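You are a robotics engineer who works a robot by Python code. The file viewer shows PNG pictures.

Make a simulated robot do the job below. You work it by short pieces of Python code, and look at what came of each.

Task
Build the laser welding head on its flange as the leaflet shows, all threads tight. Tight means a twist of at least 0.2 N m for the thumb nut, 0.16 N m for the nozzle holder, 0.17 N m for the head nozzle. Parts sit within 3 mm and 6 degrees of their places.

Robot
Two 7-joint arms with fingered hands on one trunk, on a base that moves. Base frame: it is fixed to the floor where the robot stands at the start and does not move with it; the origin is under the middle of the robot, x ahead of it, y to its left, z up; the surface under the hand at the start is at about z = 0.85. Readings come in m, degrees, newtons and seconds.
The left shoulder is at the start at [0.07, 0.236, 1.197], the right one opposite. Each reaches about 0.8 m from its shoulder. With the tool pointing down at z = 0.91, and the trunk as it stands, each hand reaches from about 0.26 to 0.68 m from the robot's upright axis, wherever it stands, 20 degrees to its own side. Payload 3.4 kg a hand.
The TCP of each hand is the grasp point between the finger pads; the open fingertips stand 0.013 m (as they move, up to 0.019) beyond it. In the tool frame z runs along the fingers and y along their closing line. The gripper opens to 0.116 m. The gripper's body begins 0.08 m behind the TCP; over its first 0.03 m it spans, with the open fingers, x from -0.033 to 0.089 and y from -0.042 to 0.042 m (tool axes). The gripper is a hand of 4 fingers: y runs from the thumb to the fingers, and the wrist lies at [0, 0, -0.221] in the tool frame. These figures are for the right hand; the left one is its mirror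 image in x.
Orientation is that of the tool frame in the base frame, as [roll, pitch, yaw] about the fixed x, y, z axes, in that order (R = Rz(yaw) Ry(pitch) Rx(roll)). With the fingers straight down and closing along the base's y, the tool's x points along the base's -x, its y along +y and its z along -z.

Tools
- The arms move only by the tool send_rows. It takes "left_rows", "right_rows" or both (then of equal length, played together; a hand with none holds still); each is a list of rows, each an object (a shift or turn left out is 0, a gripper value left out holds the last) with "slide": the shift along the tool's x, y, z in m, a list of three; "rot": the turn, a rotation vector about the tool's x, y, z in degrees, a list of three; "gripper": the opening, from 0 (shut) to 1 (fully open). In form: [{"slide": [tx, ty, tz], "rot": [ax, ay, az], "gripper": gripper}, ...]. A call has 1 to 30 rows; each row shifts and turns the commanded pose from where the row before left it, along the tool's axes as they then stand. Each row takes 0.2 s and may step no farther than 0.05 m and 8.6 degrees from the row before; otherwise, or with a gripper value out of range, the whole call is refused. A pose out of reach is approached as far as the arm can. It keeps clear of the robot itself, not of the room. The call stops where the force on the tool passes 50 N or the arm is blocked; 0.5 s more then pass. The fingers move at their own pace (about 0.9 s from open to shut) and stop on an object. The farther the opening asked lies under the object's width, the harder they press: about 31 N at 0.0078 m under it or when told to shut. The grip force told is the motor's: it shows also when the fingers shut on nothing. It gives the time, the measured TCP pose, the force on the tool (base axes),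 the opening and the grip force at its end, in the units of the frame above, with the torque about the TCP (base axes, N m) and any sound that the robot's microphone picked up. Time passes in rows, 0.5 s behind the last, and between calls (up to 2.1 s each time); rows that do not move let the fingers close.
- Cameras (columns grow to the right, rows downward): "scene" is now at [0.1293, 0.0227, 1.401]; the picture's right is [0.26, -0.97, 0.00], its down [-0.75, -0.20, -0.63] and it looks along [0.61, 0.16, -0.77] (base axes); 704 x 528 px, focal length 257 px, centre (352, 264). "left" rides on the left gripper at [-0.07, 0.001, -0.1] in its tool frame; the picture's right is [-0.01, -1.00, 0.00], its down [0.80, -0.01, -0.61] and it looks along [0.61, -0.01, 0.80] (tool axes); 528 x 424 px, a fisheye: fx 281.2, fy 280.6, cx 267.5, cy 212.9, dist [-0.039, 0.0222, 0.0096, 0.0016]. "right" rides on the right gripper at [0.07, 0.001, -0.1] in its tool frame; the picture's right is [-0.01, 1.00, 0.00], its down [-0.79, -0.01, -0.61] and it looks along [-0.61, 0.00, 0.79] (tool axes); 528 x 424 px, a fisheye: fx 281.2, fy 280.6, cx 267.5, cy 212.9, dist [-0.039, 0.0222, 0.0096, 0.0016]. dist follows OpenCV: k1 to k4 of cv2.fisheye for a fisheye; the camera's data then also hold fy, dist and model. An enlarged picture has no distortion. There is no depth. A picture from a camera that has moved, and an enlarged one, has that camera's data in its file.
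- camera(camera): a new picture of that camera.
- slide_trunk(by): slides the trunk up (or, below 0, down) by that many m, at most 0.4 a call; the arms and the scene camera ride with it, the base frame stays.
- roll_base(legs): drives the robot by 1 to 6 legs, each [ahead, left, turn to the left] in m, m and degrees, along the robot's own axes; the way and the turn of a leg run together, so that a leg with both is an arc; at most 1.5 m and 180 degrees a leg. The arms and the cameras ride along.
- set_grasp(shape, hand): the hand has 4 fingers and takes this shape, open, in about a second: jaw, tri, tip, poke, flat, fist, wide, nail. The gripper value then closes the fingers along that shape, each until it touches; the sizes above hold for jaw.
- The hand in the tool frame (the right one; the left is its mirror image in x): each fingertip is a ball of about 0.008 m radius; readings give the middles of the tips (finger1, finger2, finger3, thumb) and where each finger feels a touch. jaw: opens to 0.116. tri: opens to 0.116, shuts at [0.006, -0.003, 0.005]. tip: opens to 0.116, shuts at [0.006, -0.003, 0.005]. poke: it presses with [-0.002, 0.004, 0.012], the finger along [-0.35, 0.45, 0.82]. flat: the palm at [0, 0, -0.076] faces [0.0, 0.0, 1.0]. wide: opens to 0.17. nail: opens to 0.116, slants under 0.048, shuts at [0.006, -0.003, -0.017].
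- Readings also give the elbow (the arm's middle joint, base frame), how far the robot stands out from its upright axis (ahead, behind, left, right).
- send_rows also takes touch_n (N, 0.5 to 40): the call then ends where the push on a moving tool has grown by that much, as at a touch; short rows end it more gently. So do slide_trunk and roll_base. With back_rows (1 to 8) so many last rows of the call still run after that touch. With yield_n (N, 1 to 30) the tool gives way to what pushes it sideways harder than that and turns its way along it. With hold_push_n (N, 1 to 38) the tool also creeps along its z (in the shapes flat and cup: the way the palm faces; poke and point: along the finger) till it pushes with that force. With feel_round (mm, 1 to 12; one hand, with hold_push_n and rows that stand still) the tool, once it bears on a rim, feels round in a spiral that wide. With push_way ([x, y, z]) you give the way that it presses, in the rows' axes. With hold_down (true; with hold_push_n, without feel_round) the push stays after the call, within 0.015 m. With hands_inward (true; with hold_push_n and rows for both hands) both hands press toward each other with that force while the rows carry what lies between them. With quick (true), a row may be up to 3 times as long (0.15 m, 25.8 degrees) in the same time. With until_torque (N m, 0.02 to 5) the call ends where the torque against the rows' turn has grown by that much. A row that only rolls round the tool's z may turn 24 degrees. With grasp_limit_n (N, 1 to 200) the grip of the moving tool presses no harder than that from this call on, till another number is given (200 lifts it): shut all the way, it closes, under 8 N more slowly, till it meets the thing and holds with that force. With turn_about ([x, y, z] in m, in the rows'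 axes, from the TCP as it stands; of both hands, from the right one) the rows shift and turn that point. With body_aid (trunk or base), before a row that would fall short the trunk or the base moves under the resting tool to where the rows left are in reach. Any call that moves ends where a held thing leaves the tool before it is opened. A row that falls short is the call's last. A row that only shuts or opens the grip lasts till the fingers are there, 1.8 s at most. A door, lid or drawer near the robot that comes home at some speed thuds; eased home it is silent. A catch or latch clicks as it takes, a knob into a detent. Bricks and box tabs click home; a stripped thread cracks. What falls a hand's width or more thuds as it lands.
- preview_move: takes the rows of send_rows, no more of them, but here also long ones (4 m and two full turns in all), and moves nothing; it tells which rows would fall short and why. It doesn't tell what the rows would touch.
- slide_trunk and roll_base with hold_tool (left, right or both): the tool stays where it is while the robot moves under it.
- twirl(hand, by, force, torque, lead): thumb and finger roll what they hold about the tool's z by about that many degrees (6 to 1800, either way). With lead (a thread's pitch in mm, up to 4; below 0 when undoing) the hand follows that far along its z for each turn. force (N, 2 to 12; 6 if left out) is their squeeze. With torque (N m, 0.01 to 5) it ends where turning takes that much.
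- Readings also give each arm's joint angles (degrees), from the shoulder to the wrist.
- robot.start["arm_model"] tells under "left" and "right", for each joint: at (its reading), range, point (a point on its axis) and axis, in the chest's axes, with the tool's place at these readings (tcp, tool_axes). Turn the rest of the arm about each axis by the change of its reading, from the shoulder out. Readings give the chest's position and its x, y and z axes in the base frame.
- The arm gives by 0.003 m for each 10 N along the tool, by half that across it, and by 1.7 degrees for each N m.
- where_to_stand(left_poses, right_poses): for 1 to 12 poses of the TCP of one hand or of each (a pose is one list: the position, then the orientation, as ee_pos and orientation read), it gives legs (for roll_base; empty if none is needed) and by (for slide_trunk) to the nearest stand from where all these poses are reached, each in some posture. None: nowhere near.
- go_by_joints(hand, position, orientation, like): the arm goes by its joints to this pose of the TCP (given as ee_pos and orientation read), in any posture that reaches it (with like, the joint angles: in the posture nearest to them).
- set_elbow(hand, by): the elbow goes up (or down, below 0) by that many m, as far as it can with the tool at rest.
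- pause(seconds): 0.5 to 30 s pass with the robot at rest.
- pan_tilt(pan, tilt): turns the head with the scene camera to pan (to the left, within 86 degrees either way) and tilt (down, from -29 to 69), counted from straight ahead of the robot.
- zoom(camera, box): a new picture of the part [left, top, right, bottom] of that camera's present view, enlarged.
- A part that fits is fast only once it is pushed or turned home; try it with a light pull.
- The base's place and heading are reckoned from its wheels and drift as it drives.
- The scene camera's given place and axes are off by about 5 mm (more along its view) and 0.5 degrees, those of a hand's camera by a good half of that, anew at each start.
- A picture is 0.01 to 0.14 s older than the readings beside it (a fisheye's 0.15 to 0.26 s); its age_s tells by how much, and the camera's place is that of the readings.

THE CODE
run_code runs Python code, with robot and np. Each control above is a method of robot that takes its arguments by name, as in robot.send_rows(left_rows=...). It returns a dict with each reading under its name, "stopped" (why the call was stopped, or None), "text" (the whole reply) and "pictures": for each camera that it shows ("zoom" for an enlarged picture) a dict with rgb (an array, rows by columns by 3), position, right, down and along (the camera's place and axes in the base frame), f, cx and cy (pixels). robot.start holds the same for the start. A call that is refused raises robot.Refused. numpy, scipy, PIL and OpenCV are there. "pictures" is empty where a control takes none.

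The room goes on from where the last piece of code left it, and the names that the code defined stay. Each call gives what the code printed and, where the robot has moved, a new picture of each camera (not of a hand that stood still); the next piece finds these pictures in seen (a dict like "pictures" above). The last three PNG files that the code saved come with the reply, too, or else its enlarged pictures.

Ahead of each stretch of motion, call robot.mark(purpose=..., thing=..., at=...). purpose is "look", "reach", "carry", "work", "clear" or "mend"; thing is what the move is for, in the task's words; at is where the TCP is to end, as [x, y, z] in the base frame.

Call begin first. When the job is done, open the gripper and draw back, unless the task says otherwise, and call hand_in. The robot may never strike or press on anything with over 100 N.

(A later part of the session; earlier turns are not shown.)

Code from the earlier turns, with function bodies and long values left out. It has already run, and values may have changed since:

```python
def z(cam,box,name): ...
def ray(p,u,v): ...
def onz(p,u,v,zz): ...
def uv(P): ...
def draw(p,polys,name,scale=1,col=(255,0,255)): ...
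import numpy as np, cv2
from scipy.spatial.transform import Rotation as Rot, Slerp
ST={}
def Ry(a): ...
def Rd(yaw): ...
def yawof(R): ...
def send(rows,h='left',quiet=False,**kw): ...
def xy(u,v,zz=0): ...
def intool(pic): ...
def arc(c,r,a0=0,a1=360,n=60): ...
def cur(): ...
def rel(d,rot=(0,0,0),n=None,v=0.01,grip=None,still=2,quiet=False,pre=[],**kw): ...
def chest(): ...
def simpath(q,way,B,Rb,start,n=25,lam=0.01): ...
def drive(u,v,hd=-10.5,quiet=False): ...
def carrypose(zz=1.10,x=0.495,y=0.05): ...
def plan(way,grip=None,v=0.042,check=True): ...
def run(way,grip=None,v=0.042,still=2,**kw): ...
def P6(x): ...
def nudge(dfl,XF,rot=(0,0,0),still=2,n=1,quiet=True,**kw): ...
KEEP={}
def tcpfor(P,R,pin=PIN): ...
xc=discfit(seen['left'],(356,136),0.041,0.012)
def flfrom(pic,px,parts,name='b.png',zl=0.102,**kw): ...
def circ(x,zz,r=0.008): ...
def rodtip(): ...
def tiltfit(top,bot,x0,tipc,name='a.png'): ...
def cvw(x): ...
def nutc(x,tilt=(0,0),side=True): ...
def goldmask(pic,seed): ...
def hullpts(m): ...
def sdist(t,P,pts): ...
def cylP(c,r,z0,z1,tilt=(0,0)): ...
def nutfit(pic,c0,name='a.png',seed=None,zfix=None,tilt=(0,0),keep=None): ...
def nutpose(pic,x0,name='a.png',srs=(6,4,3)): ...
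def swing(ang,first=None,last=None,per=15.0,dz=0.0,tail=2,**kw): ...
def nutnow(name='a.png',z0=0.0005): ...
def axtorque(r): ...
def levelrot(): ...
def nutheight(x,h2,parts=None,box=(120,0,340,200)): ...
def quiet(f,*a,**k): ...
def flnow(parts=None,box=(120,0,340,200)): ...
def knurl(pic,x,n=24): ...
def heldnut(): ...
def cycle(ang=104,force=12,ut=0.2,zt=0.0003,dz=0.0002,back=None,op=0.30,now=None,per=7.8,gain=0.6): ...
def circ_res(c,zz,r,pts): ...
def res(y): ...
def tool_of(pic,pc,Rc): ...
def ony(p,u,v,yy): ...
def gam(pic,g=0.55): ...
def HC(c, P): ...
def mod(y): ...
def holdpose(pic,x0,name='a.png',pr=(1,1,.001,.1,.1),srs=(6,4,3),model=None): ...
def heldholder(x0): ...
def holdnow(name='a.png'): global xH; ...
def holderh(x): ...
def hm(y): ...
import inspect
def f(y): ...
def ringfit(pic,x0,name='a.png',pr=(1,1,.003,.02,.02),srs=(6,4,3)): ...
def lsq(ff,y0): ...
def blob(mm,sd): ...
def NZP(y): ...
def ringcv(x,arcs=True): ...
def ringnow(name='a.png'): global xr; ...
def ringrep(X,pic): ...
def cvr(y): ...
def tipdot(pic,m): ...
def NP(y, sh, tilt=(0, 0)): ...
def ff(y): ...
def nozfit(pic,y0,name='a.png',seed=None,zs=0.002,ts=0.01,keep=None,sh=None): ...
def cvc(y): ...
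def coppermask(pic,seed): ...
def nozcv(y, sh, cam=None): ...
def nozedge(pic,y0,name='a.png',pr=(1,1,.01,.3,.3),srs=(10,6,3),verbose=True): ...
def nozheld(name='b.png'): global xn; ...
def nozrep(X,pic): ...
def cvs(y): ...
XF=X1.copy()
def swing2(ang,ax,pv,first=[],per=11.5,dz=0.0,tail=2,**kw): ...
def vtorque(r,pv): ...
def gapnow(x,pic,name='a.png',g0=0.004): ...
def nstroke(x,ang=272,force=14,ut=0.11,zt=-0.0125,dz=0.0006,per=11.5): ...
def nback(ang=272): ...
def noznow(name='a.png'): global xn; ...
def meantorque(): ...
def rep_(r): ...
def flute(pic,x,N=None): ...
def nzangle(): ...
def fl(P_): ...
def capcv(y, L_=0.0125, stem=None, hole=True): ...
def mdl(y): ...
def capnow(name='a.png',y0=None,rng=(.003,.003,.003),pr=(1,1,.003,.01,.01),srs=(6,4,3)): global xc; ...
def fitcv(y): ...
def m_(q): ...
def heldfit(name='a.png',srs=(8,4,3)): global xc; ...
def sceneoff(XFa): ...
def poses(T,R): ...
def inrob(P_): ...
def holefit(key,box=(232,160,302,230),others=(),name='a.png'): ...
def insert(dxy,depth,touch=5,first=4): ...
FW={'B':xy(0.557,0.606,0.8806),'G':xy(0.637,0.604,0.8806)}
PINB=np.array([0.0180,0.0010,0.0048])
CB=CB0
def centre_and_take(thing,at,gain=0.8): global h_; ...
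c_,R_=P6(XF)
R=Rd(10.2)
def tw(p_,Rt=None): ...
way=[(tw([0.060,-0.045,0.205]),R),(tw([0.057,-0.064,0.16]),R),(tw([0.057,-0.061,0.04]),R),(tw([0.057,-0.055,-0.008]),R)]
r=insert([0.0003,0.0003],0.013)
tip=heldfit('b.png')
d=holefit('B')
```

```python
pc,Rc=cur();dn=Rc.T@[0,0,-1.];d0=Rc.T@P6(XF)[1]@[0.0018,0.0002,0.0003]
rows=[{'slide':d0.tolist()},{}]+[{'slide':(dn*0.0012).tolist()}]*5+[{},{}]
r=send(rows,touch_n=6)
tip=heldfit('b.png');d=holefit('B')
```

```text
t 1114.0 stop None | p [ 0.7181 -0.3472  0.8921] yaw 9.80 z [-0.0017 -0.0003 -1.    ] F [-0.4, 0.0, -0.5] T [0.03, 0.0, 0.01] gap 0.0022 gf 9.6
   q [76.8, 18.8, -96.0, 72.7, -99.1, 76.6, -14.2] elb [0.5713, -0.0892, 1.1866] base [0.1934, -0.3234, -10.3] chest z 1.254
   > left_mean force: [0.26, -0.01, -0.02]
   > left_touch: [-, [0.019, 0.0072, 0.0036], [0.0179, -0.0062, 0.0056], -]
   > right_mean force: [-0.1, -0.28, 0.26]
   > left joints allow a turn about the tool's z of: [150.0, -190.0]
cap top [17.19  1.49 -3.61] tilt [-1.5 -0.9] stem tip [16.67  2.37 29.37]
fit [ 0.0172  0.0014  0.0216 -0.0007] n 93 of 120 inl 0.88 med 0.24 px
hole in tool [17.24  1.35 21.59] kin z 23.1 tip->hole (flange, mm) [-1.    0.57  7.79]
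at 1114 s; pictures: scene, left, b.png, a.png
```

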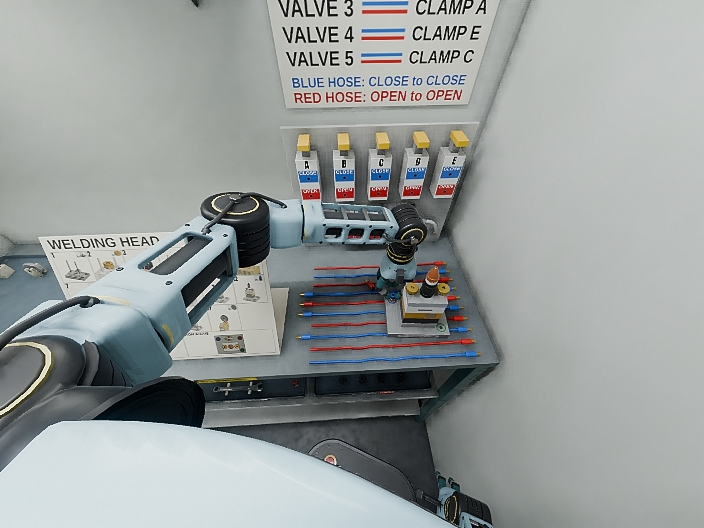

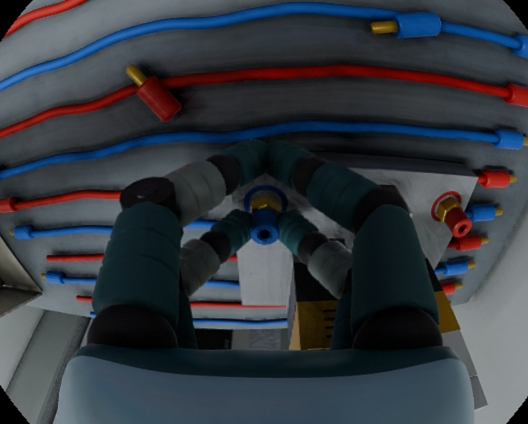

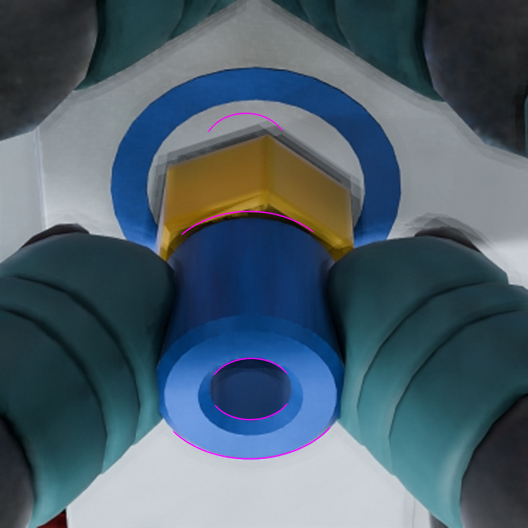

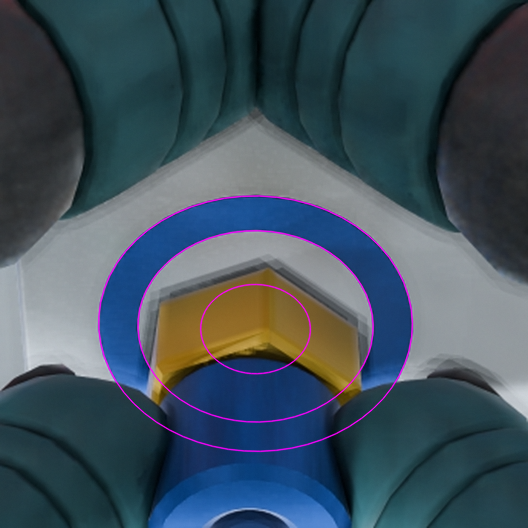

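```python
robot.mark(purpose='work',thing='blue fitting',at=(np.array(ST['left_ee_pos'])-[0,0,0.005]).tolist())
pc,Rc=cur();dn=Rc.T@[0,0,-1.]
rows=[{'gripper':0.0}]+[{'slide':(dn*0.0014).tolist()}]*6+[{},{}]
r=send(rows,touch_n=14,grasp_limit_n=18)
h_=capnow('b.png',rng=None);tip=xc[:3]+[0,0,0.033];d=holefit('B')
if 'snap' in r['text']:
    r=send([{'slide':(-dn*0.0016).tolist()}]*4+[{},{}])
    h_=capnow('b.png',rng=None);tip=xc[:3]+[0,0,0.033];d=holefit('B')
```

```text
t 1116.0 stop None | p [ 0.7179 -0.3464  0.888 ] yaw 10.00 z [-0.0046 -0.0043 -1.    ] F [0.4, -0.7, 11.6] T [-0.06, 0.23, 0.0] gap 0.0019 gf 18.0
   q [76.2, 18.4, -96.0, 71.5, -99.0, 76.1, -15.1] elb [0.5672, -0.0905, 1.1866] base [0.1934, -0.3234, -10.3] chest z 1.2527
   > left_mean force: [0.32, -0.08, 11.36]
   > left_touch: [-, [0.0186, 0.0063, 0.0039], [0.0183, -0.0068, 0.0034], -]
   > right_mean force: [-0.15, -0.26, -0.21]
   > left joints allow a turn about the tool's z of: [150.0, -190.0]
   > heard: snap
cap top [15.37  1.23 -6.07] tilt [-1.3 -0.3]
fit [ 0.0176  0.0014  0.0172 -0.0016] n 81 of 120 inl 0.88 med 0.30 px
hole in tool [17.63  1.41 17.17] kin z 18.3 tip->hole (flange, mm) [0.22 2.22 9.78]
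t 1117.2 stop None | p [ 0.7179 -0.346   0.8897] yaw 9.90 z [-0.0055  0.0008 -1.    ] F [-1.5, -0.4, 0.3] T [-0.02, 0.0, 0.05] gap 0.0019 gf 17.7
   q [76.5, 18.6, -96.0, 72.1, -99.2, 76.4, -14.6] elb [0.5677, -0.0897, 1.1876] base [0.1934, -0.3234, -10.3] chest z 1.2529
   > left_mean force: [-0.73, -0.42, 0.82]
   > left_touch: [-, [0.019, 0.0072, 0.0045], [0.0195, -0.0059, 0.0036], -]
   > right_mean force: [0.16, 0.24, -0.08]
   > left joints allow a turn about the tool's z of: [150.0, -190.0]
cap top [17.78  1.49 -3.36] tilt [ 0.1 -0.3]
fit [ 0.0178  0.0014  0.0185 -0.0009] n 87 of 120 inl 0.89 med 0.25 px
hole in tool [17.76  1.45 18.47] kin z 20.4 tip->hole (flange, mm) [-0.04 -0.05 11.17]
at 1117 s; pictures: scene, b.png, a.png
```

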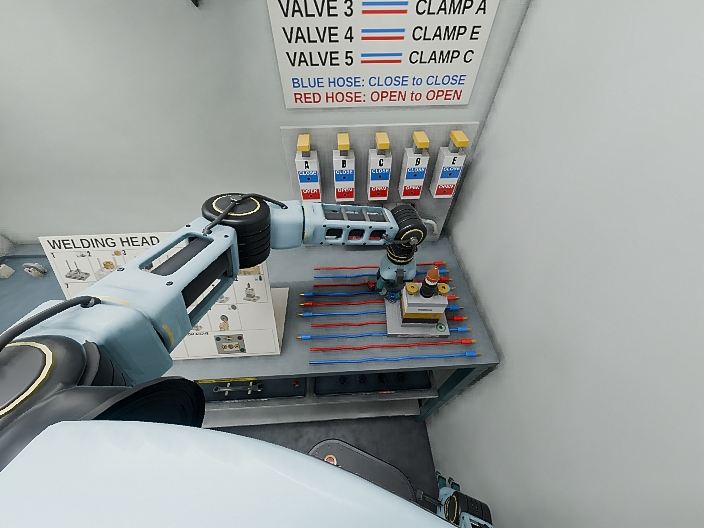

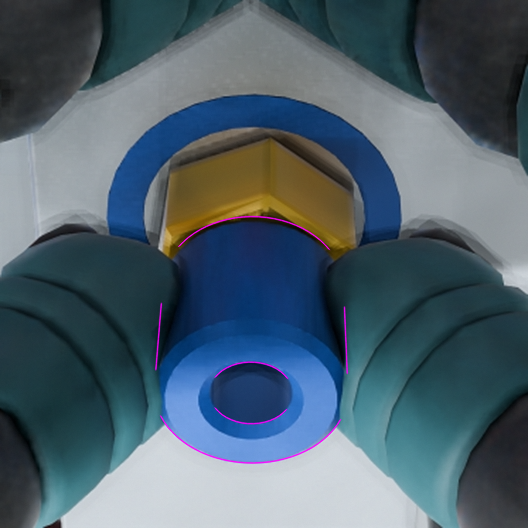

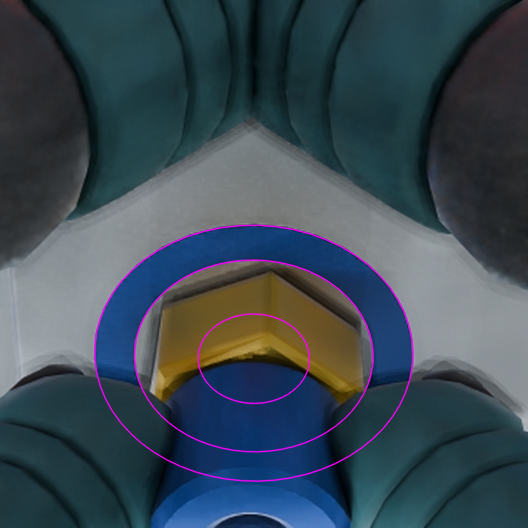

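```python
r=send([{'slide':(-dn*0.0012).tolist()}]*2+[{},{}])
h_=capnow('b.png',rng=None);tip2=tip.copy();tip=xc[:3]+[0,0,0.033];d=holefit('B')
if r['left_mean force'][2]<-1.5 and d[2]>0.0105:
    cp=carrypose(1.135,0.47,0.06)
    robot.mark(purpose='clear',thing='blue fitting',at=[float(a) for a in cp])
    r=send([{'gripper':0.22},{}],quiet=True,grasp_limit_n=10)
    pc,Rc=cur()
    r=run([(pc+[0,0,0.022],R),(tw([0.058,-0.063,0.08]),R),(tw([0.060,-0.060,0.19]),R),(cp,Rd(-20))],v=0.042,still=0)
    if r and not r['stopped']:
        robot.mark(purpose='reach',thing='green fitting',at=[float(a) for a in FW['G']])
        r=drive(0.11,0.125)
```

```text
t 1118.1 stop None | p [ 0.7182 -0.3477  0.8902] yaw 10.00 z [-0.  0. -1.] F [-0.4, 0.7, -4.8] T [0.09, -0.07, -0.02] gap 0.0017 gf 17.4
   q [76.7, 18.6, -96.0, 72.5, -99.3, 76.5, -14.2] elb [0.5677, -0.0897, 1.1876] base [0.1934, -0.3234, -10.3] chest z 1.2527
   > left_mean force: [-1.04, 0.17, -4.6]
   > left_touch: [-, [0.0186, 0.0068, 0.0036], [0.0189, -0.0057, 0.0042], -]
   > right_mean force: [0.31, -0.28, 0.03]
   > left joints allow a turn about the tool's z of: [150.0, -190.0]
cap top [19.41  1.57 -0.69] tilt [0.1 1.1]
fit [ 0.0178  0.0015  0.0193 -0.0029] n 91 of 120 inl 0.87 med 0.26 px
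hole in tool [17.84  1.49 19.34] kin z 21.3 tip->hole (flange, mm) [-0.09 -1.57 12.98]
  q end [ 98.  24. -82.  90. -83. 101. -33.] q2max 24 q1min 77 q4max 90 q5min -99 q6max 101 q7 -33..-14 elbow vmax -0.211 err 0.0000 leaf 0.225
   12 every row is in reach
t 1123.1 stop None | p [ 0.6675 -0.3477  1.1357] yaw -19.80 z [-0.0016  0.0006 -1.    ] F [0.3, 0.2, 0.7] T [0.0, -0.03, -0.01] gap 0.0242 gf 0.0
   q [97.6, 24.0, -81.1, 89.8, -83.1, 102.0, -32.8] elb [0.5701, -0.0641, 1.2932] base [0.1934, -0.3234, -10.3] chest z 1.2529
   > left joints allow a turn about the tool's z of: [140.0, -210.0]
   cam-pose [ 0.6675 -0.3485  1.1372] yaw -19.98 z [ 0.0033  0.0015 -1.    ]
base [0.1069 0.116 ] -9.7 stop None t 1126.4 []
at 1126 s; pictures: scene, right, left, b.png, a.png
```

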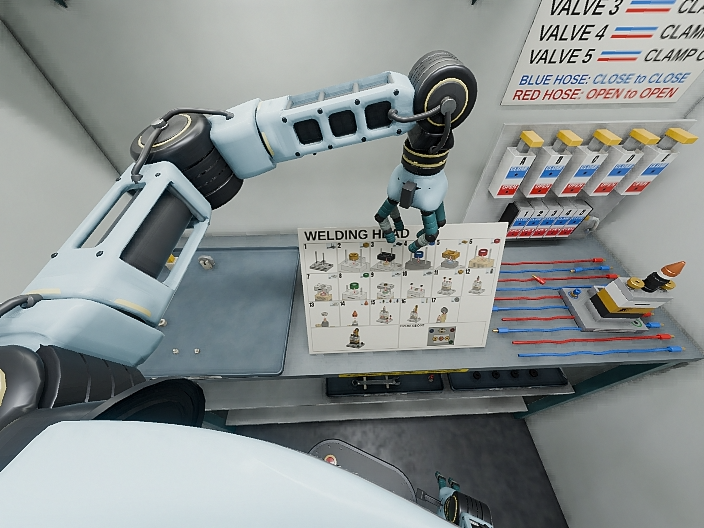

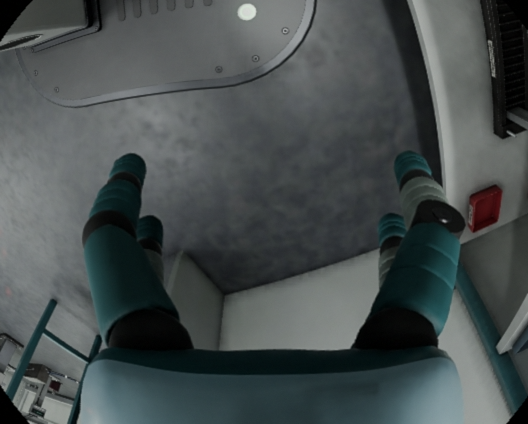

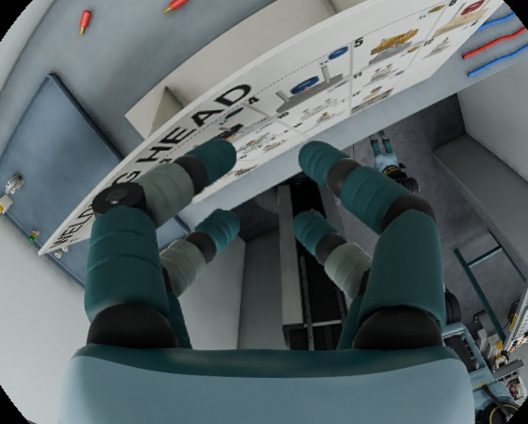

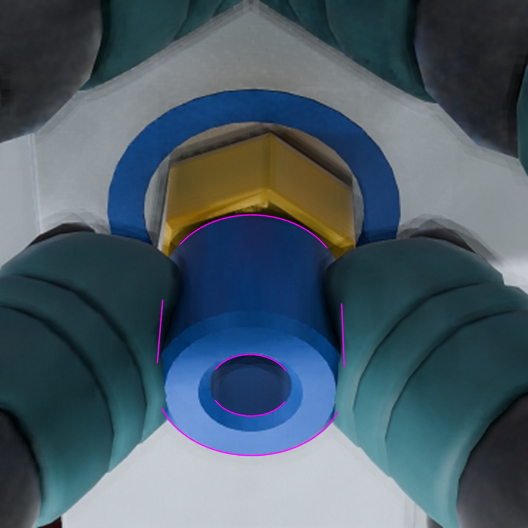

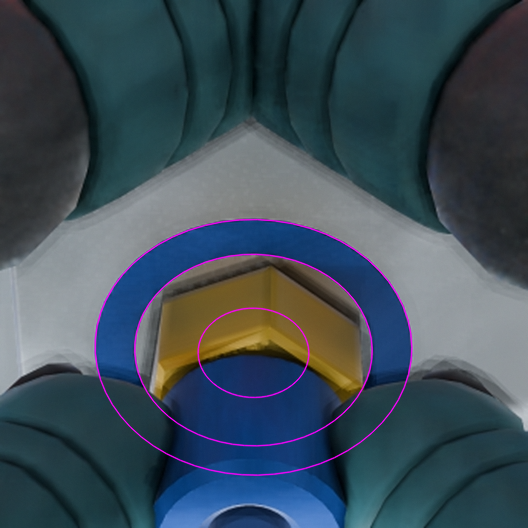

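```python
t=intool(robot.camera(camera='left')['pictures']['left'])
for nm,px in [('tip',(221,154)),('dip',(193,176)),('knuckle',(122,205)),('knuckle outer',(91,208)),('base',(132,338))]:
    o,dd=ray(t,*px);print(nm,o+dd*(-0.019-o[0])/dd[0])
ps_=KEEP['post_s']
# post stand and post from the scene picture taken at the blue pick
base=[onz(ps_,*px,0.854) for px in [(322,407),(381,405),(403,364)]];print([uv(b_)[:2] for b_ in base])
cen=(base[0]+base[2])/2;print('stand centre',uv(cen))
def height(px,Pxy):
    o,dd=ray(ps_,*px);s_=((np.array(Pxy[:2])-o[:2])@dd[:2])/(dd[:2]@dd[:2]);P_=o+dd*s_;return P_[2],np.linalg.norm(P_[:2]-Pxy[:2])
print('stand top',height((347,367),base[1]))
for nm,px in [('fork top centre',(115,78)),('fork floor corner',(179,158)),('fork bottom corner',(187,172))]: print(nm,height(px,cen if 'centre' in nm else cen+(base[1]-cen)*0.8))
for zz in (1.06,1.07,1.08):
    print(zz,[np.round((uv(onz(ps_,*px,zz))-uv(cen))[:2]*1000,1).tolist() for px in [(70,96),(110,96),(125,95),(159,57),(102,58)]])
wh=onz(ps_,566,396,0.854);print('wheel stand front foot',uv(wh))
```

```text
tip [-0.019   0.0207  0.0079]
dip [-0.019   0.0288 -0.0111]
knuckle [-0.019   0.0511 -0.0299]
knuckle outer [-0.019   0.0642 -0.0317]
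base [-0.019   0.029  -0.0777]
[array([0.7363, 0.6165]), array([0.736 , 0.5888]), array([0.7623, 0.5879])]
stand centre [0.7493 0.6022 0.854 ]
stand top (np.float64(0.8825001767369649), np.float64(0.0010586114333338665))
fork top centre (np.float64(1.0411083566992847), np.float64(0.00020998865411163368))
fork floor corner (np.float64(1.0085044018820786), np.float64(0.0005434912999329669))
fork bottom corner (np.float64(1.0015128424056), np.float64(0.0014864943999499099))
1.06 [[-34.8, -11.9], [-35.6, -26.9], [-35.3, -32.2], [-12.7, -34.4], [-12.1, -12.9]]
1.07 [[-47.7, -24.7], [-48.5, -39.2], [-48.2, -44.4], [-26.2, -46.6], [-25.6, -25.6]]
1.08 [[-60.7, -37.4], [-61.4, -51.6], [-61.2, -56.7], [-39.7, -58.7], [-39.2, -38.3]]
wheel stand front foot [0.7368 0.5019 0.854 ]
at 1126 s; pictures: none, as the robot has not moved
```

```python
def handpts(gap=0.022):
    P_=[];nm=[]
    def cap_(a,b,r_,n_,name):
        for s_ in np.linspace(0,1,n_): P_.append([*(np.array(a)*(1-s_)+np.array(b)*s_),r_]);nm.append(name)
    e=(gap-0.024)/2
    for sx in (1,-1):
        for sy in (1,-1):
            A=[(0.020+e,0.005),(0.029+e*0.8,-0.012),(0.053+e*0.5,-0.032),(0.029,-0.080)];A=[np.array([0.019*sx,a*sy,b]) for a,b in A]
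            cap_(A[0],A[1],0.0085,6,'distal');cap_(A[1],A[2],0.0105,8,'middle');cap_(A[2],A[3],0.0135,10,'prox');P_.append([*(A[0]+[0,0.002*sy,0.008]),0.003]);nm.append('nail')
    def box_(lo,hi,name,n_=5):
        for x_ in np.linspace(lo[0],hi[0],n_):
            for y_ in np.linspace(lo[1],hi[1],2*n_):
                for z_ in np.linspace(lo[2],hi[2],n_): P_.append([x_,y_,z_,0]);nm.append(name)
    box_((-0.033,-0.042,-0.14),(0.033,0.042,-0.078),'palm');box_((-0.097,-0.016,-0.137),(-0.058,0.016,-0.093),'camera');box_((0.03,-0.012,-0.15),(0.049,0.012,-0.105),'sidebox',3)
    cap_((0,0,-0.14),(0,0,-0.18),0.036,4,'neck');P_.append([0,0,-0.221,0.062]);nm.append('wrist')
    return np.array(P_),np.array(nm)
def dbox(Q,lo,hi): 
    dd=np.maximum(np.array(lo)-Q,Q-np.array(hi));return np.linalg.norm(np.maximum(dd,0),axis=1)+np.minimum(dd.max(1),0)
def dcyl(Q,cx,cy,r_,z0,z1):
    dd=np.stack([np.hypot(Q[:,0]-cx,Q[:,1]-cy)-r_,np.maximum(z0-Q[:,2],Q[:,2]-z1)],1);return np.linalg.norm(np.maximum(dd,0),axis=1)+np.minimum(dd.max(1),0)
def clear_fl(T,Rt,gap=0.022,post=False):
    H_,nm=handpts(gap);W_=H_[:,:3]@Rt.T+T;c_,R_=P6(XF);Q=(W_-c_)@R_;U=np.array([uv(p_) for p_ in W_]);out={}
    obs={'stack':dbox(Q,(-0.043,-0.0275,-0.02),(0.043,0.0275,0.094)),'nuts':np.minimum(dcyl(Q,.033,0,.013,.094,.1137),dcyl(Q,-.033,0,.013,.094,.1137)),'nozzle':np.minimum(dcyl(Q,0,0,.015,.094,.157),dcyl(Q,0,0,.008,.157,.182)),
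     'plate':dbox(Q,(-.075,-.075,-.04),(.075,.045,-.0198)),'redfit':dcyl(Q,-.057,-.052,.008,-.02,.002),'hoses':W_[:,2]-0.862,'wall':U[:,1]+0.755,'panel':0.765-U[:,0]}
    if post: obs['post']=np.minimum(dbox(Q,(-.008,-.060,0),(.008,-.044,.13)),dbox(Q,(-.012,-.063,.127),(.012,-.041,.168)))
    for k,v_ in obs.items(): v_=v_-H_[:,3];i=np.argmin(v_);out[k]='%.0f(%s)'%(v_[i]*1000,nm[i])
    return out
def clear_tray(T,Rt,gap=0.022,post=True):
    H_,nm=handpts(gap);W_=H_[:,:3]@Rt.T+T;U=np.array([uv(p_) for p_ in W_]);out={}
    obs={'lwall':0.679-U[:,1],'rim':dbox(U,(0.41,0.650,0.85),(0.80,0.66,0.868)),'back':0.85-U[:,0],'floor':U[:,2]-0.854}
    if post: obs['post']=np.minimum(dbox(U,(0.735,0.588,0.85),(0.763,0.616,1.045)),9)
    for k,v_ in obs.items(): v_=v_-H_[:,3];i=np.argmin(v_);out[k]='%.0f(%s)'%(v_[i]*1000,nm[i])
    return out
c_,R_=P6(XF)
for yw in (-105,-112,-118):
    for ln in (5,8):
        Rt=Rd(yw)@Ry(ln);T=tcpfor(c_+R_@[-0.057,0.026,-0.0055],Rt,PINB);print(yw,ln,clear_fl(T,Rt,0.012))
for yw in (-25,-35,-45,-52):
    Rt=Rd(yw)@Ry(7);T=tcpfor(FW['G'],Rt,PINB);print(yw,clear_tray(T,Rt,0.026))
```

```text
-105 5 {'stack': '5(palm)', 'nuts': '-1(sidebox)', 'nozzle': '26(sidebox)', 'plate': '3(nail)', 'redfit': '31(prox)', 'hoses': '7(nail)', 'wall': '11(camera)', 'panel': '212(prox)'}
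-105 8 {'stack': '5(distal)', 'nuts': '5(sidebox)', 'nozzle': '32(sidebox)', 'plate': '3(nail)', 'redfit': '32(prox)', 'hoses': '5(nail)', 'wall': '5(camera)', 'panel': '213(prox)'}
-112 5 {'stack': '3(distal)', 'nuts': '0(sidebox)', 'nozzle': '26(sidebox)', 'plate': '3(nail)', 'redfit': '35(prox)', 'hoses': '7(nail)', 'wall': '18(camera)', 'panel': '216(prox)'}
-112 8 {'stack': '3(distal)', 'nuts': '6(sidebox)', 'nozzle': '32(sidebox)', 'plate': '3(nail)', 'redfit': '37(prox)', 'hoses': '5(nail)', 'wall': '12(camera)', 'panel': '217(prox)'}
-118 5 {'stack': '2(distal)', 'nuts': '1(sidebox)', 'nozzle': '25(sidebox)', 'plate': '3(nail)', 'redfit': '39(prox)', 'hoses': '7(nail)', 'wall': '25(camera)', 'panel': '219(prox)'}
-118 8 {'stack': '2(distal)', 'nuts': '7(sidebox)', 'nozzle': '30(sidebox)', 'plate': '3(nail)', 'redfit': '41(prox)', 'hoses': '5(nail)', 'wall': '20(camera)', 'panel': '221(prox)'}
-25 {'lwall': '24(prox)', 'rim': '24(distal)', 'back': '103(camera)', 'floor': '11(nail)', 'post': '19(prox)'}
-35 {'lwall': '30(prox)', 'rim': '26(distal)', 'back': '117(camera)', 'floor': '11(nail)', 'post': '18(prox)'}
-45 {'lwall': '38(prox)', 'rim': '29(distal)', 'back': '129(wrist)', 'floor': '11(nail)', 'post': '18(prox)'}
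-52 {'lwall': '44(prox)', 'rim': '31(distal)', 'back': '134(wrist)', 'floor': '11(nail)', 'post': '20(prox)'}
at 1126 s; pictures: none, as the robot has not moved
```

```python
LEAN=8.0;R=Rd(-42)@Ry(LEAN);T=tcpfor(FW['G'],R,PINB)
way=[(xy(0.54,0.33,1.12),Rd(-28)),(T+xy(-0.015,-0.015,.11),R),(T+xy(-0.002,-0.002,.032),R)]
r=run(way,grip=0.22)
CB0=CB;CB=[222,150,312,240]
pc,Rc=cur();g0=Rc.T@(np.array([*FW['G'][:2],0.8871])-pc);h_=capnow(y0=[*g0,0,-np.radians(LEAN)],rng=(.009,.009,0.001),pr=(1,1,.001,.003,.003));CB=CB0
print('world',uv(pc+Rc@xc[:3]))
```

```text
q end [  81.   97. -104.   78.  -90.   73. -141.] q2max 110 q1min 81 q4max 133 q5min -95 q6max 105 q7 -141..-33 elbow vmax 0.570 err 0.0000 leaf 0.030
   20 every row is in reach
t 1131.6 stop None | p [0.4713 0.734  0.9152] yaw -42.00 z [-0.0984  0.091  -0.991 ] F [0.7, 0.1, -0.5] T [-0.01, -0.03, 0.01] gap 0.0242 gf 0.0
   q [73.6, 96.8, -97.4, 78.0, -89.4, 72.0, -140.5] elb [0.221, 0.6336, 1.2525] base [0.0732, 0.1397, -9.7] chest z 1.252
   > left_mean force: [0.12, 0.21, -0.46]
   > right_mean force: [0.05, -0.26, -0.09]
   > left joints allow a turn about the tool's z of: [30.0, -310.0]
   cam-pose [0.473  0.7331 0.9145] yaw -42.01 z [-0.0988  0.0911 -0.9909]
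cap top [12.11  3.81 27.93] tilt [-0.  -7.3]
world [0.6413 0.601  0.8885]
at 1132 s; pictures: scene, left, a.png
```

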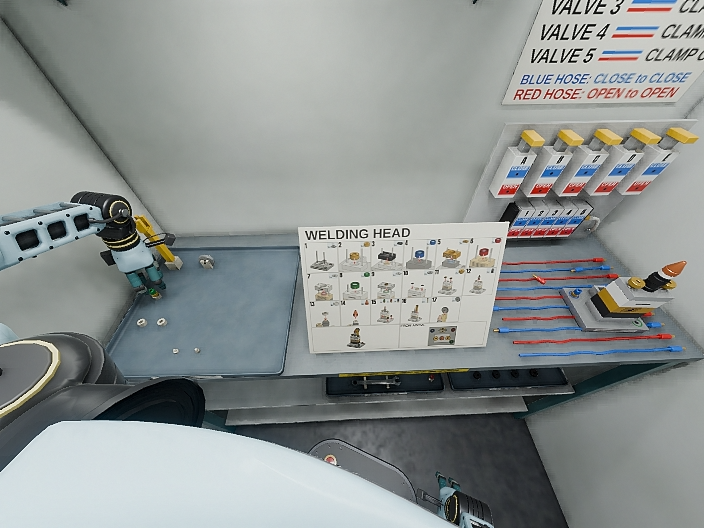

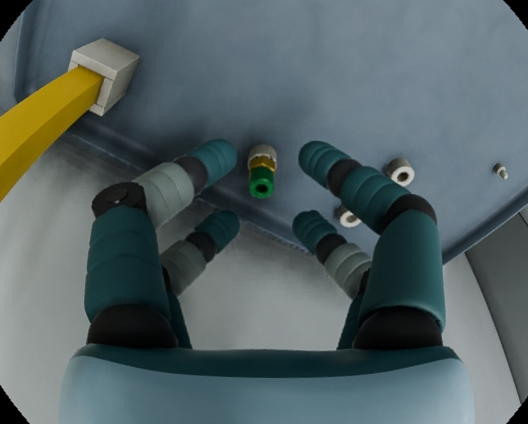

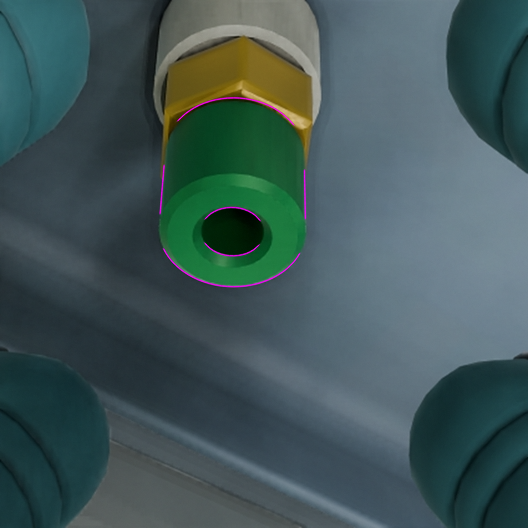

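```python
KEEP['greenhover']=seen['left'];KEEP['poststand']=z('left',[50,25,160,135],'c.png')
PCB=np.array([0.0193,0.0012])
r=rel([(xc[0]-PCB[0])*0.95,(xc[1]-PCB[1])*0.9,xc[2]+0.0012],n=5,grip=0.185)
h_=capnow(y0=[*PCB,-0.0015,0,-np.radians(LEAN)],rng=(.004,.004,.003))
```

```text
t 1133.1 stop None | p [0.4756 0.7325 0.8855] yaw -42.00 z [-0.0984  0.091  -0.991 ] F [-0.3, -0.8, 0.1] T [0.0, 0.02, 0.01] gap 0.0208 gf 0.0
   q [70.8, 93.7, -100.1, 75.1, -87.4, 67.0, -140.4] elb [0.2339, 0.6307, 1.2445] base [0.0732, 0.1397, -9.7] chest z 1.252
   > left_mean force: [-0.09, 0.4, -0.44]
   > right_mean force: [0.3, -0.15, -0.22]
   > left joints allow a turn about the tool's z of: [30.0, -310.0]
cap top [19.55  4.52  0.57] tilt [-0.  -7.6]
at 1133 s; pictures: scene, left, c.png, a.png
```

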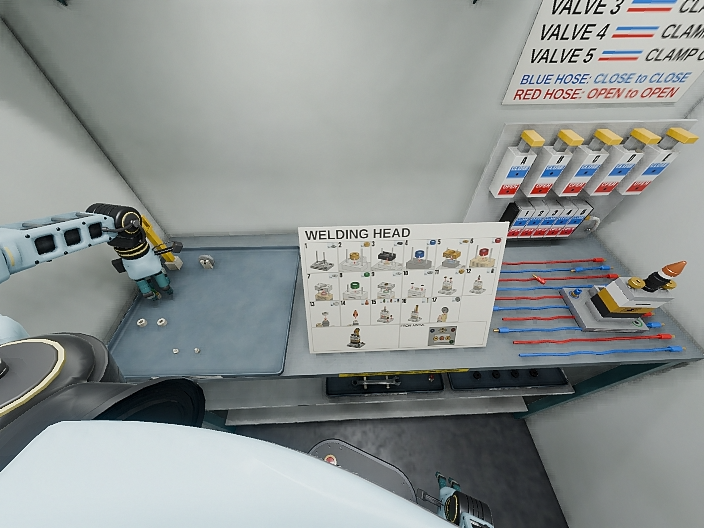

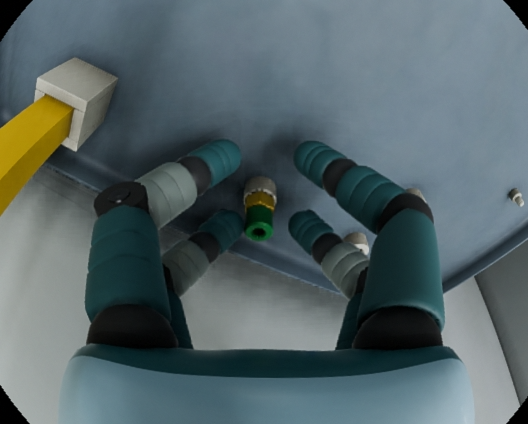

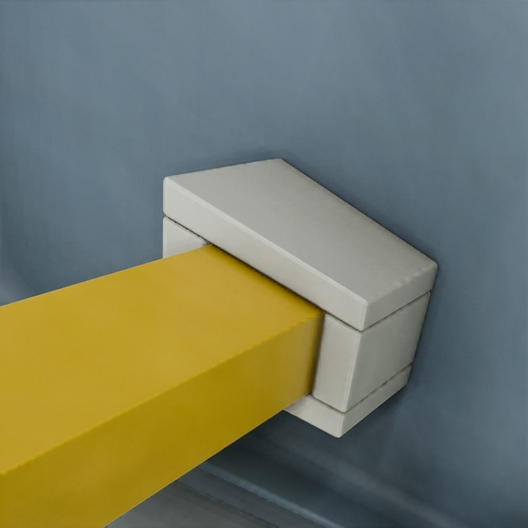

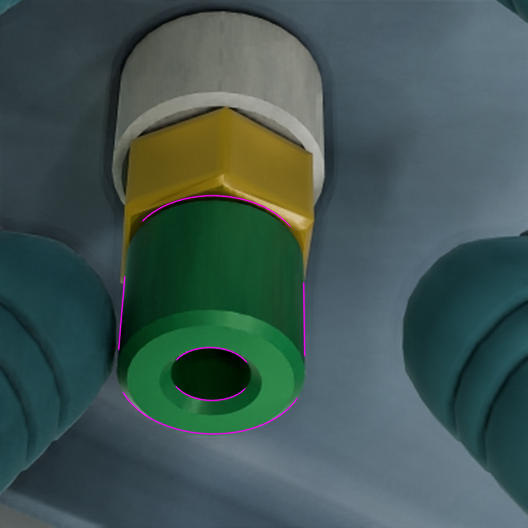

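```python
r=centre_and_take('green fitting',[0.62,-0.485,0.885],gain=0.85)
if r: tip=heldfit()
```

```text
cap top [19.62  1.78 -1.33] tilt [ 0.1 -7.6]
t 1135.4 stop None | p [0.4762 0.7358 0.8828] yaw -42.00 z [-0.0984  0.091  -0.991 ] F [0.0, 0.0, -0.3] T [-0.04, 0.01, 0.0] gap 0.0028 gf 9.7
   q [70.6, 93.1, -100.1, 73.8, -86.9, 66.8, -141.2] elb [0.2391, 0.629, 1.2404] base [0.0732, 0.1397, -9.7] chest z 1.252
   > left_mean force: [-0.06, -0.08, 0.03]
   > left_touch: [-, [0.0184, 0.0085, 0.0036], [0.02, -0.0049, 0.0046], -]
   > right_mean force: [-0.07, 0.07, -0.01]
   > left joints allow a turn about the tool's z of: [30.0, -310.0]
cap top [18.72  2.67 -2.43] tilt [ 1.4 -7.5]
None [0.4752, 0.7351, 0.9148]
cap top [18.73  2.52 -2.48] tilt [ 1.2 -7. ] stem tip [14.69  1.82 30.27]
at 1137 s; pictures: scene, left, b.png, a.png
```

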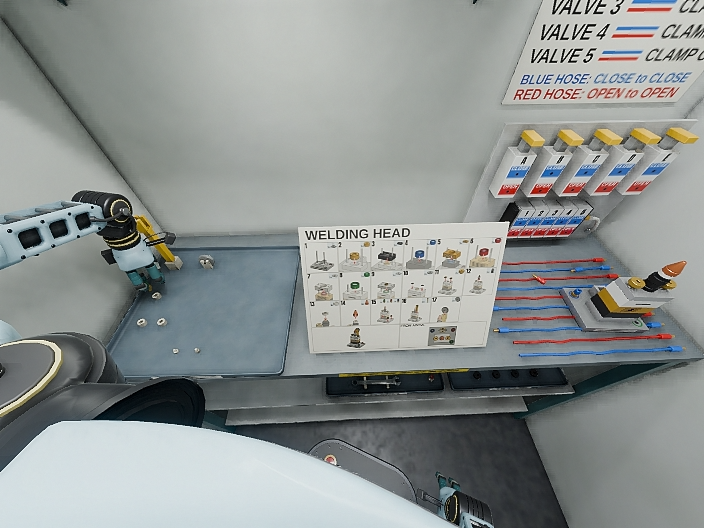

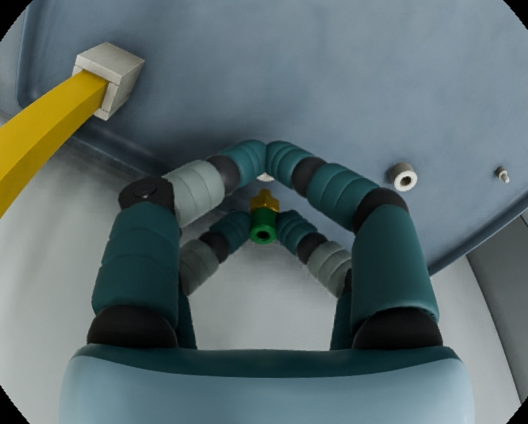

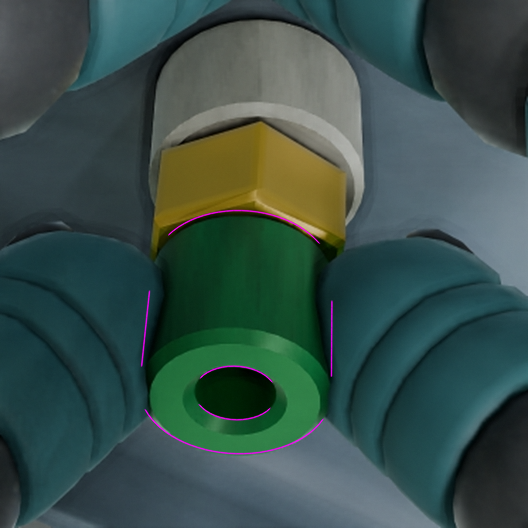

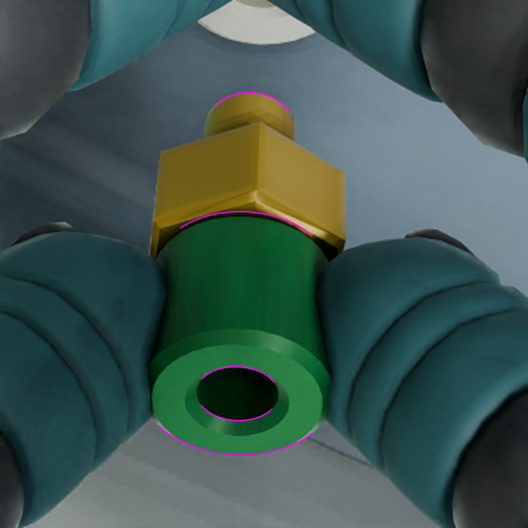

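```python
Rw=Rot.from_rotvec([xc[3],xc[4],0]).as_matrix()
way=[(xy(0.60,0.55,0.98),Rd(-42)@Rw.T),(xy(0.56,0.47,1.06),Rd(-48)@Rw.T),(xy(0.53,0.32,1.125),Rd(-70)@Rw.T),(carrypose(1.14,0.46,0.06),Rd(-101)@Rw.T)]
r=run(way,v=0.042,still=0)
tip=heldfit()
if r and not r['stopped'] and abs(xc[0]-0.0187)<0.0015:
    r=drive(0.112,-0.36,hd=-20.5)
    tip=heldfit()
    d=sceneoff(XF)-P6(XF)[1]@[0.0037,-0.0048,0];print(d)
    pc,Rc=cur();print(fl(pc+Rc@tip),yawof(Rc))
```

```text
q end [ 104.   21.  -87.   90.  -81.  103. -111.] q2max 116 q1min 72 q4max 135 q5min -93 q6max 114 q7 -141..-98 elbow vmax 0.575 err 0.0000 leaf 0.045
   20 every row is in reach
t 1142.7 stop None | p [0.5396 0.1242 1.1355] yaw -100.80 z [ 0.0361  0.1242 -0.9916] F [-0.2, -0.7, -0.7] T [0.0, 0.0, -0.04] gap 0.0026 gf 10.3
   q [102.8, 21.3, -87.2, 90.4, -81.6, 103.8, -111.6] elb [0.4462, 0.388, 1.3116] base [0.0732, 0.1397, -9.7] chest z 1.2517
   > left_touch: [-, [0.0186, 0.0083, 0.0042], [0.0194, -0.0049, 0.0035], -]
   > left joints allow a turn about the tool's z of: [60.0, -290.0]
   cam-pose [0.5408 0.125  1.1352] yaw -100.82 z [ 0.0373  0.1211 -0.9919]
cap top [17.89  2.71 -3.04] tilt [ 1.1 -6.4] stem tip [14.18  2.08 29.74]
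base [ 0.108  -0.3527] -21.0 stop None t 1145.7 []
cap top [17.87  2.72 -3.07] tilt [ 1.1 -6.5] stem tip [14.16  2.1  29.72]
G score 0.99 off (flange, mm) [ 1.7 -1.8  0. ]
B score 0.95 off (flange, mm) [ 2.8 -1.5  0. ]
[-0.0028 -0.002   0.    ]
[ 13.2  -4.3 218.3] -112.06531666653404
at 1146 s; pictures: scene, right, left, a.png, c.png
```

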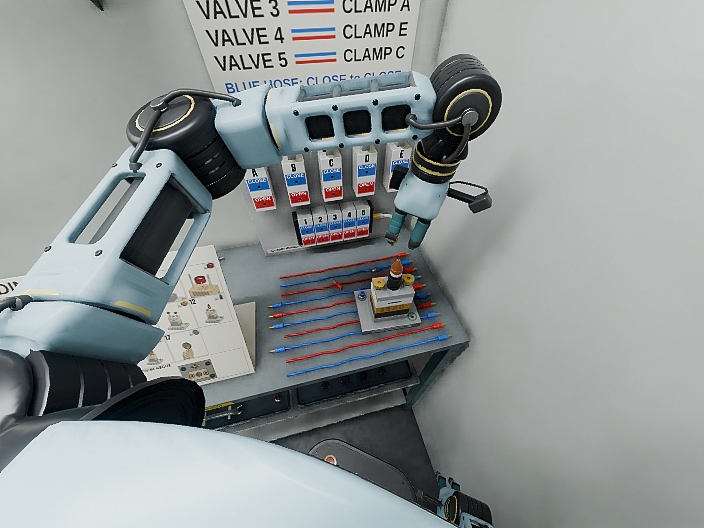

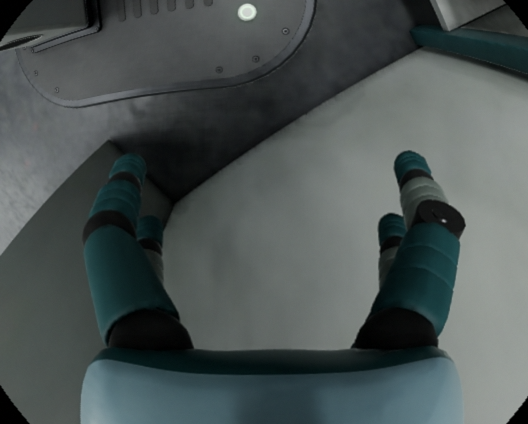

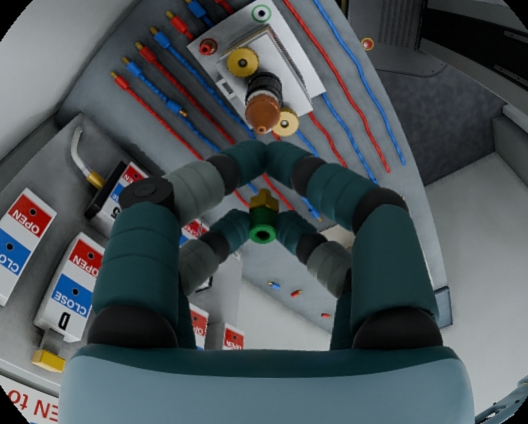

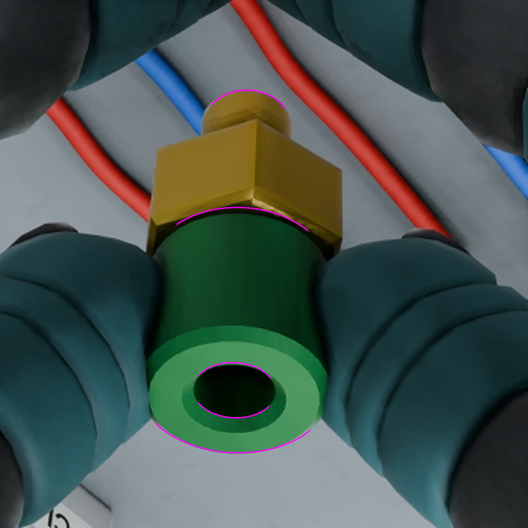

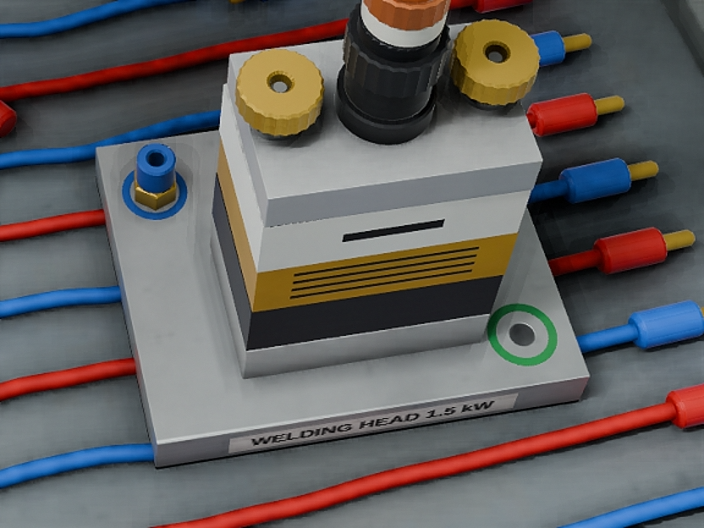

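```python
XF[:2]+=d[:2];c_,R_=P6(XF)
pz=z('scene',[375,140,515,255],'a.png');pc,Rc=cur()
def bx(lo,hi):
    L=[]
    for i in range(3):
        for a in (0,1):
            for b in (0,1):
                p0=np.zeros(3);p1=np.zeros(3);j,k=[m_ for m_ in range(3) if m_!=i]
                p0[i]=lo[i];p1[i]=hi[i];p0[j]=p1[j]=(lo,hi)[a][j];p0[k]=p1[k]=(lo,hi)[b][k];L.append(np.array([p0,p1]))
    return L
off=P6(XF)[1]@[0.0037,-0.0048,0]
L=bx((-0.097,-0.016,-0.137),(-0.058,0.016,-0.093))+bx((0.03,-0.012,-0.15),(0.049,0.012,-0.105))+[arc([sx*0.019,sy*0.012,0.005],0.001,n=8) for sx in (1,-1) for sy in (1,-1)]
draw(pz,[P_@Rc.T+pc+off for P_ in L],'a.png')
```

```text
at 1146 s; pictures: a.png
```

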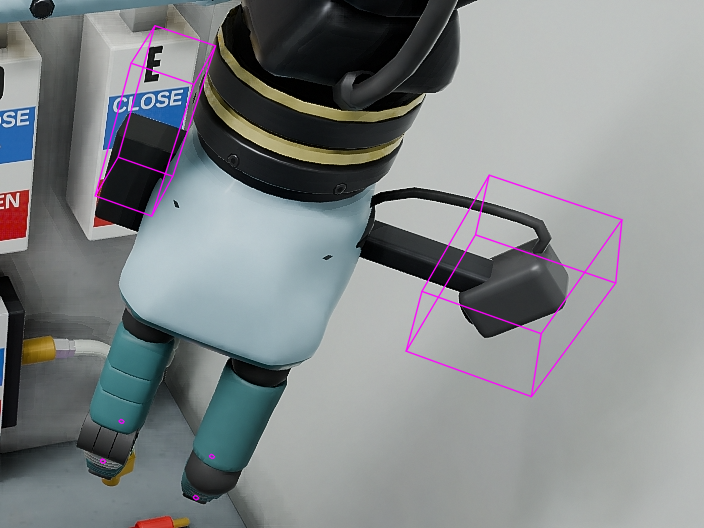

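```python
src=inspect.getsource(handpts).replace("(-0.097,-0.016,-0.137),(-0.058,0.016,-0.093)","(-0.091,-0.013,-0.128),(-0.058,0.013,-0.090)").replace("(0.03,-0.012,-0.15),(0.049,0.012,-0.105)","(0.03,-0.009,-0.128),(0.047,0.009,-0.094)");exec(src)
Rw=Rot.from_rotvec([xc[3]*0.7,np.radians(-7.0),0]).as_matrix();R=Rd(-109)@Rw.T
pts_=[[-0.040,0.045,0.205],[-0.058,0.052,0.15],[-0.058,0.048,0.04],[-0.058,0.034,-0.006]]
way=[(tw(p_),R) for p_ in pts_]
def minclear(way,gap=0.012,post=False,fun=None):
    a=cur();best={}
    for b in way:
        sl=Slerp([0,1],Rot.from_matrix([a[1],b[1]]))
        for s_ in np.linspace(0,1,9)[1:]:
            o=(fun or clear_fl)(a[0]*(1-s_)+b[0]*s_,sl(s_).as_matrix(),gap,post)
            for k,v_ in o.items():
                if k not in best or float(v_.split('(')[0])<float(best[k].split('(')[0]): best[k]=v_
        a=b
    return best
print(minclear(way));print('final',clear_fl(tw([-0.057,0.026,-0.0315]),R,0.012))
rows,ok=plan(way+[(tw([-0.057,0.026,-0.0315]),R)],v=0.03)
B_,Rb_=chest();q_,out_=simpath(ST['left_joint angles'],way+[(tw([-0.057,0.026,-0.0315]),R)],B_,Rb_,cur())
el=xy(*out_[-1][1]);wr=out_[-1][4]+out_[-1][5]@[0,0,-0.221];nt_=c_+R_@[0,0,0.181]
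s_=np.clip((nt_-el)@(wr-el)/((wr-el)@(wr-el)),0,1);print('forearm axis to nozzle tip',np.linalg.norm(el+s_*(wr-el)-nt_),uv(el),uv(wr))
```

```text
{'stack': '11(distal)', 'nuts': '13(sidebox)', 'nozzle': '35(sidebox)', 'plate': '28(nail)', 'redfit': '57(prox)', 'hoses': '31(nail)', 'wall': '19(camera)', 'panel': '189(prox)'}
final {'stack': '1(sidebox)', 'nuts': '4(sidebox)', 'nozzle': '30(sidebox)', 'plate': '2(nail)', 'redfit': '34(prox)', 'hoses': '5(nail)', 'wall': '20(camera)', 'panel': '219(prox)'}
  q end [  82.    2. -107.   70.  -95.   78. -108.] q2max 21 q1min 82 q4max 90 q5min -95 q6max 104 q7 -111..-103 elbow vmax -0.297 err 0.0000 leaf 0.313
   13 every row is in reach
forearm axis to nozzle tip 0.07870739934222738 [ 0.5119 -0.375   1.2062] [ 0.4652 -0.662   1.1048]
at 1146 s; pictures: scene
```

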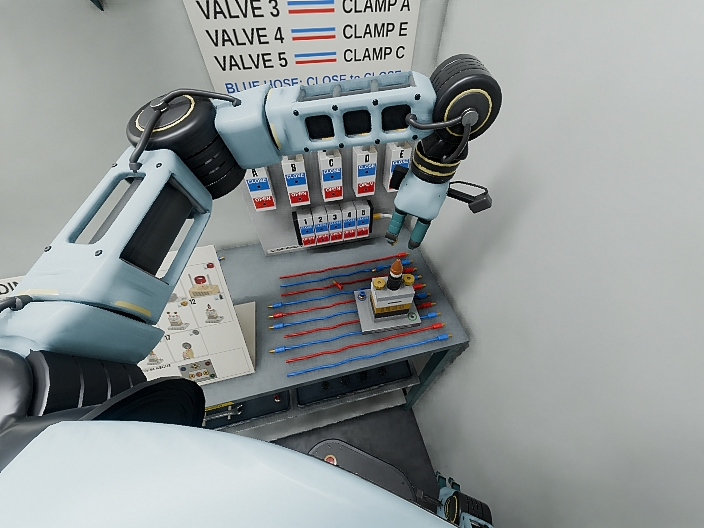

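```python
Rw=Rot.from_rotvec([xc[3]*0.7,np.radians(-8.0),0]).as_matrix();R=Rd(-109)@Rw.T
way=[(tw(p_),R) for p_ in pts_]
robot.mark(purpose='carry',thing='green fitting',at=[float(a) for a in tw([-0.057,0.026,-0.031])])
r=run(way,v=0.028)
if r:
    tip=heldfit('b.png');d=holefit('G',box=(227,145,307,225))
```

```text
q end [  85.    1. -106.   72.  -93.   81. -106.] q2max 20 q1min 85 q4max 90 q5min -93 q6max 104 q7 -111..-103 elbow vmax -0.297 err 0.0000 leaf 0.313
   13 every row is in reach
t 1149.0 stop None | p [ 0.6253 -0.4958  0.9101] yaw -108.80 z [ 0.0581  0.1272 -0.9902] F [1.7, -0.1, -0.4] T [0.01, 0.0, 0.0] gap 0.0026 gf 10.3
   q [85.0, 1.5, -105.6, 72.3, -93.3, 80.9, -105.7] elb [0.5945, -0.232, 1.2161] base [0.1956, -0.3128, -21.0] chest z 1.2483
   > left_mean force: [0.44, -0.34, -0.38]
   > left_touch: [-, [0.019, 0.0083, 0.004], [0.0187, -0.0045, 0.0049], -]
   > right_mean force: [-0.51, 0.16, 0.04]
   > left joints allow a turn about the tool's z of: [60.0, -280.0]
   cam-pose [ 0.6243 -0.4961  0.9105] yaw -108.88 z [ 0.0595  0.1259 -0.9903]
cap top [17.8   2.78 -3.12] tilt [ 1.  -6.4] stem tip [14.09  2.22 29.66]
fit [0.0173 0.0101 0.0457 0.0118] n 71 of 120 inl 0.75 med 0.33 px
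hole in tool [17.32 10.1  45.74] kin z 43.9 tip->hole (flange, mm) [  0.74  -9.74 -15.35]
at 1149 s; pictures: scene, left, b.png, a.png
```

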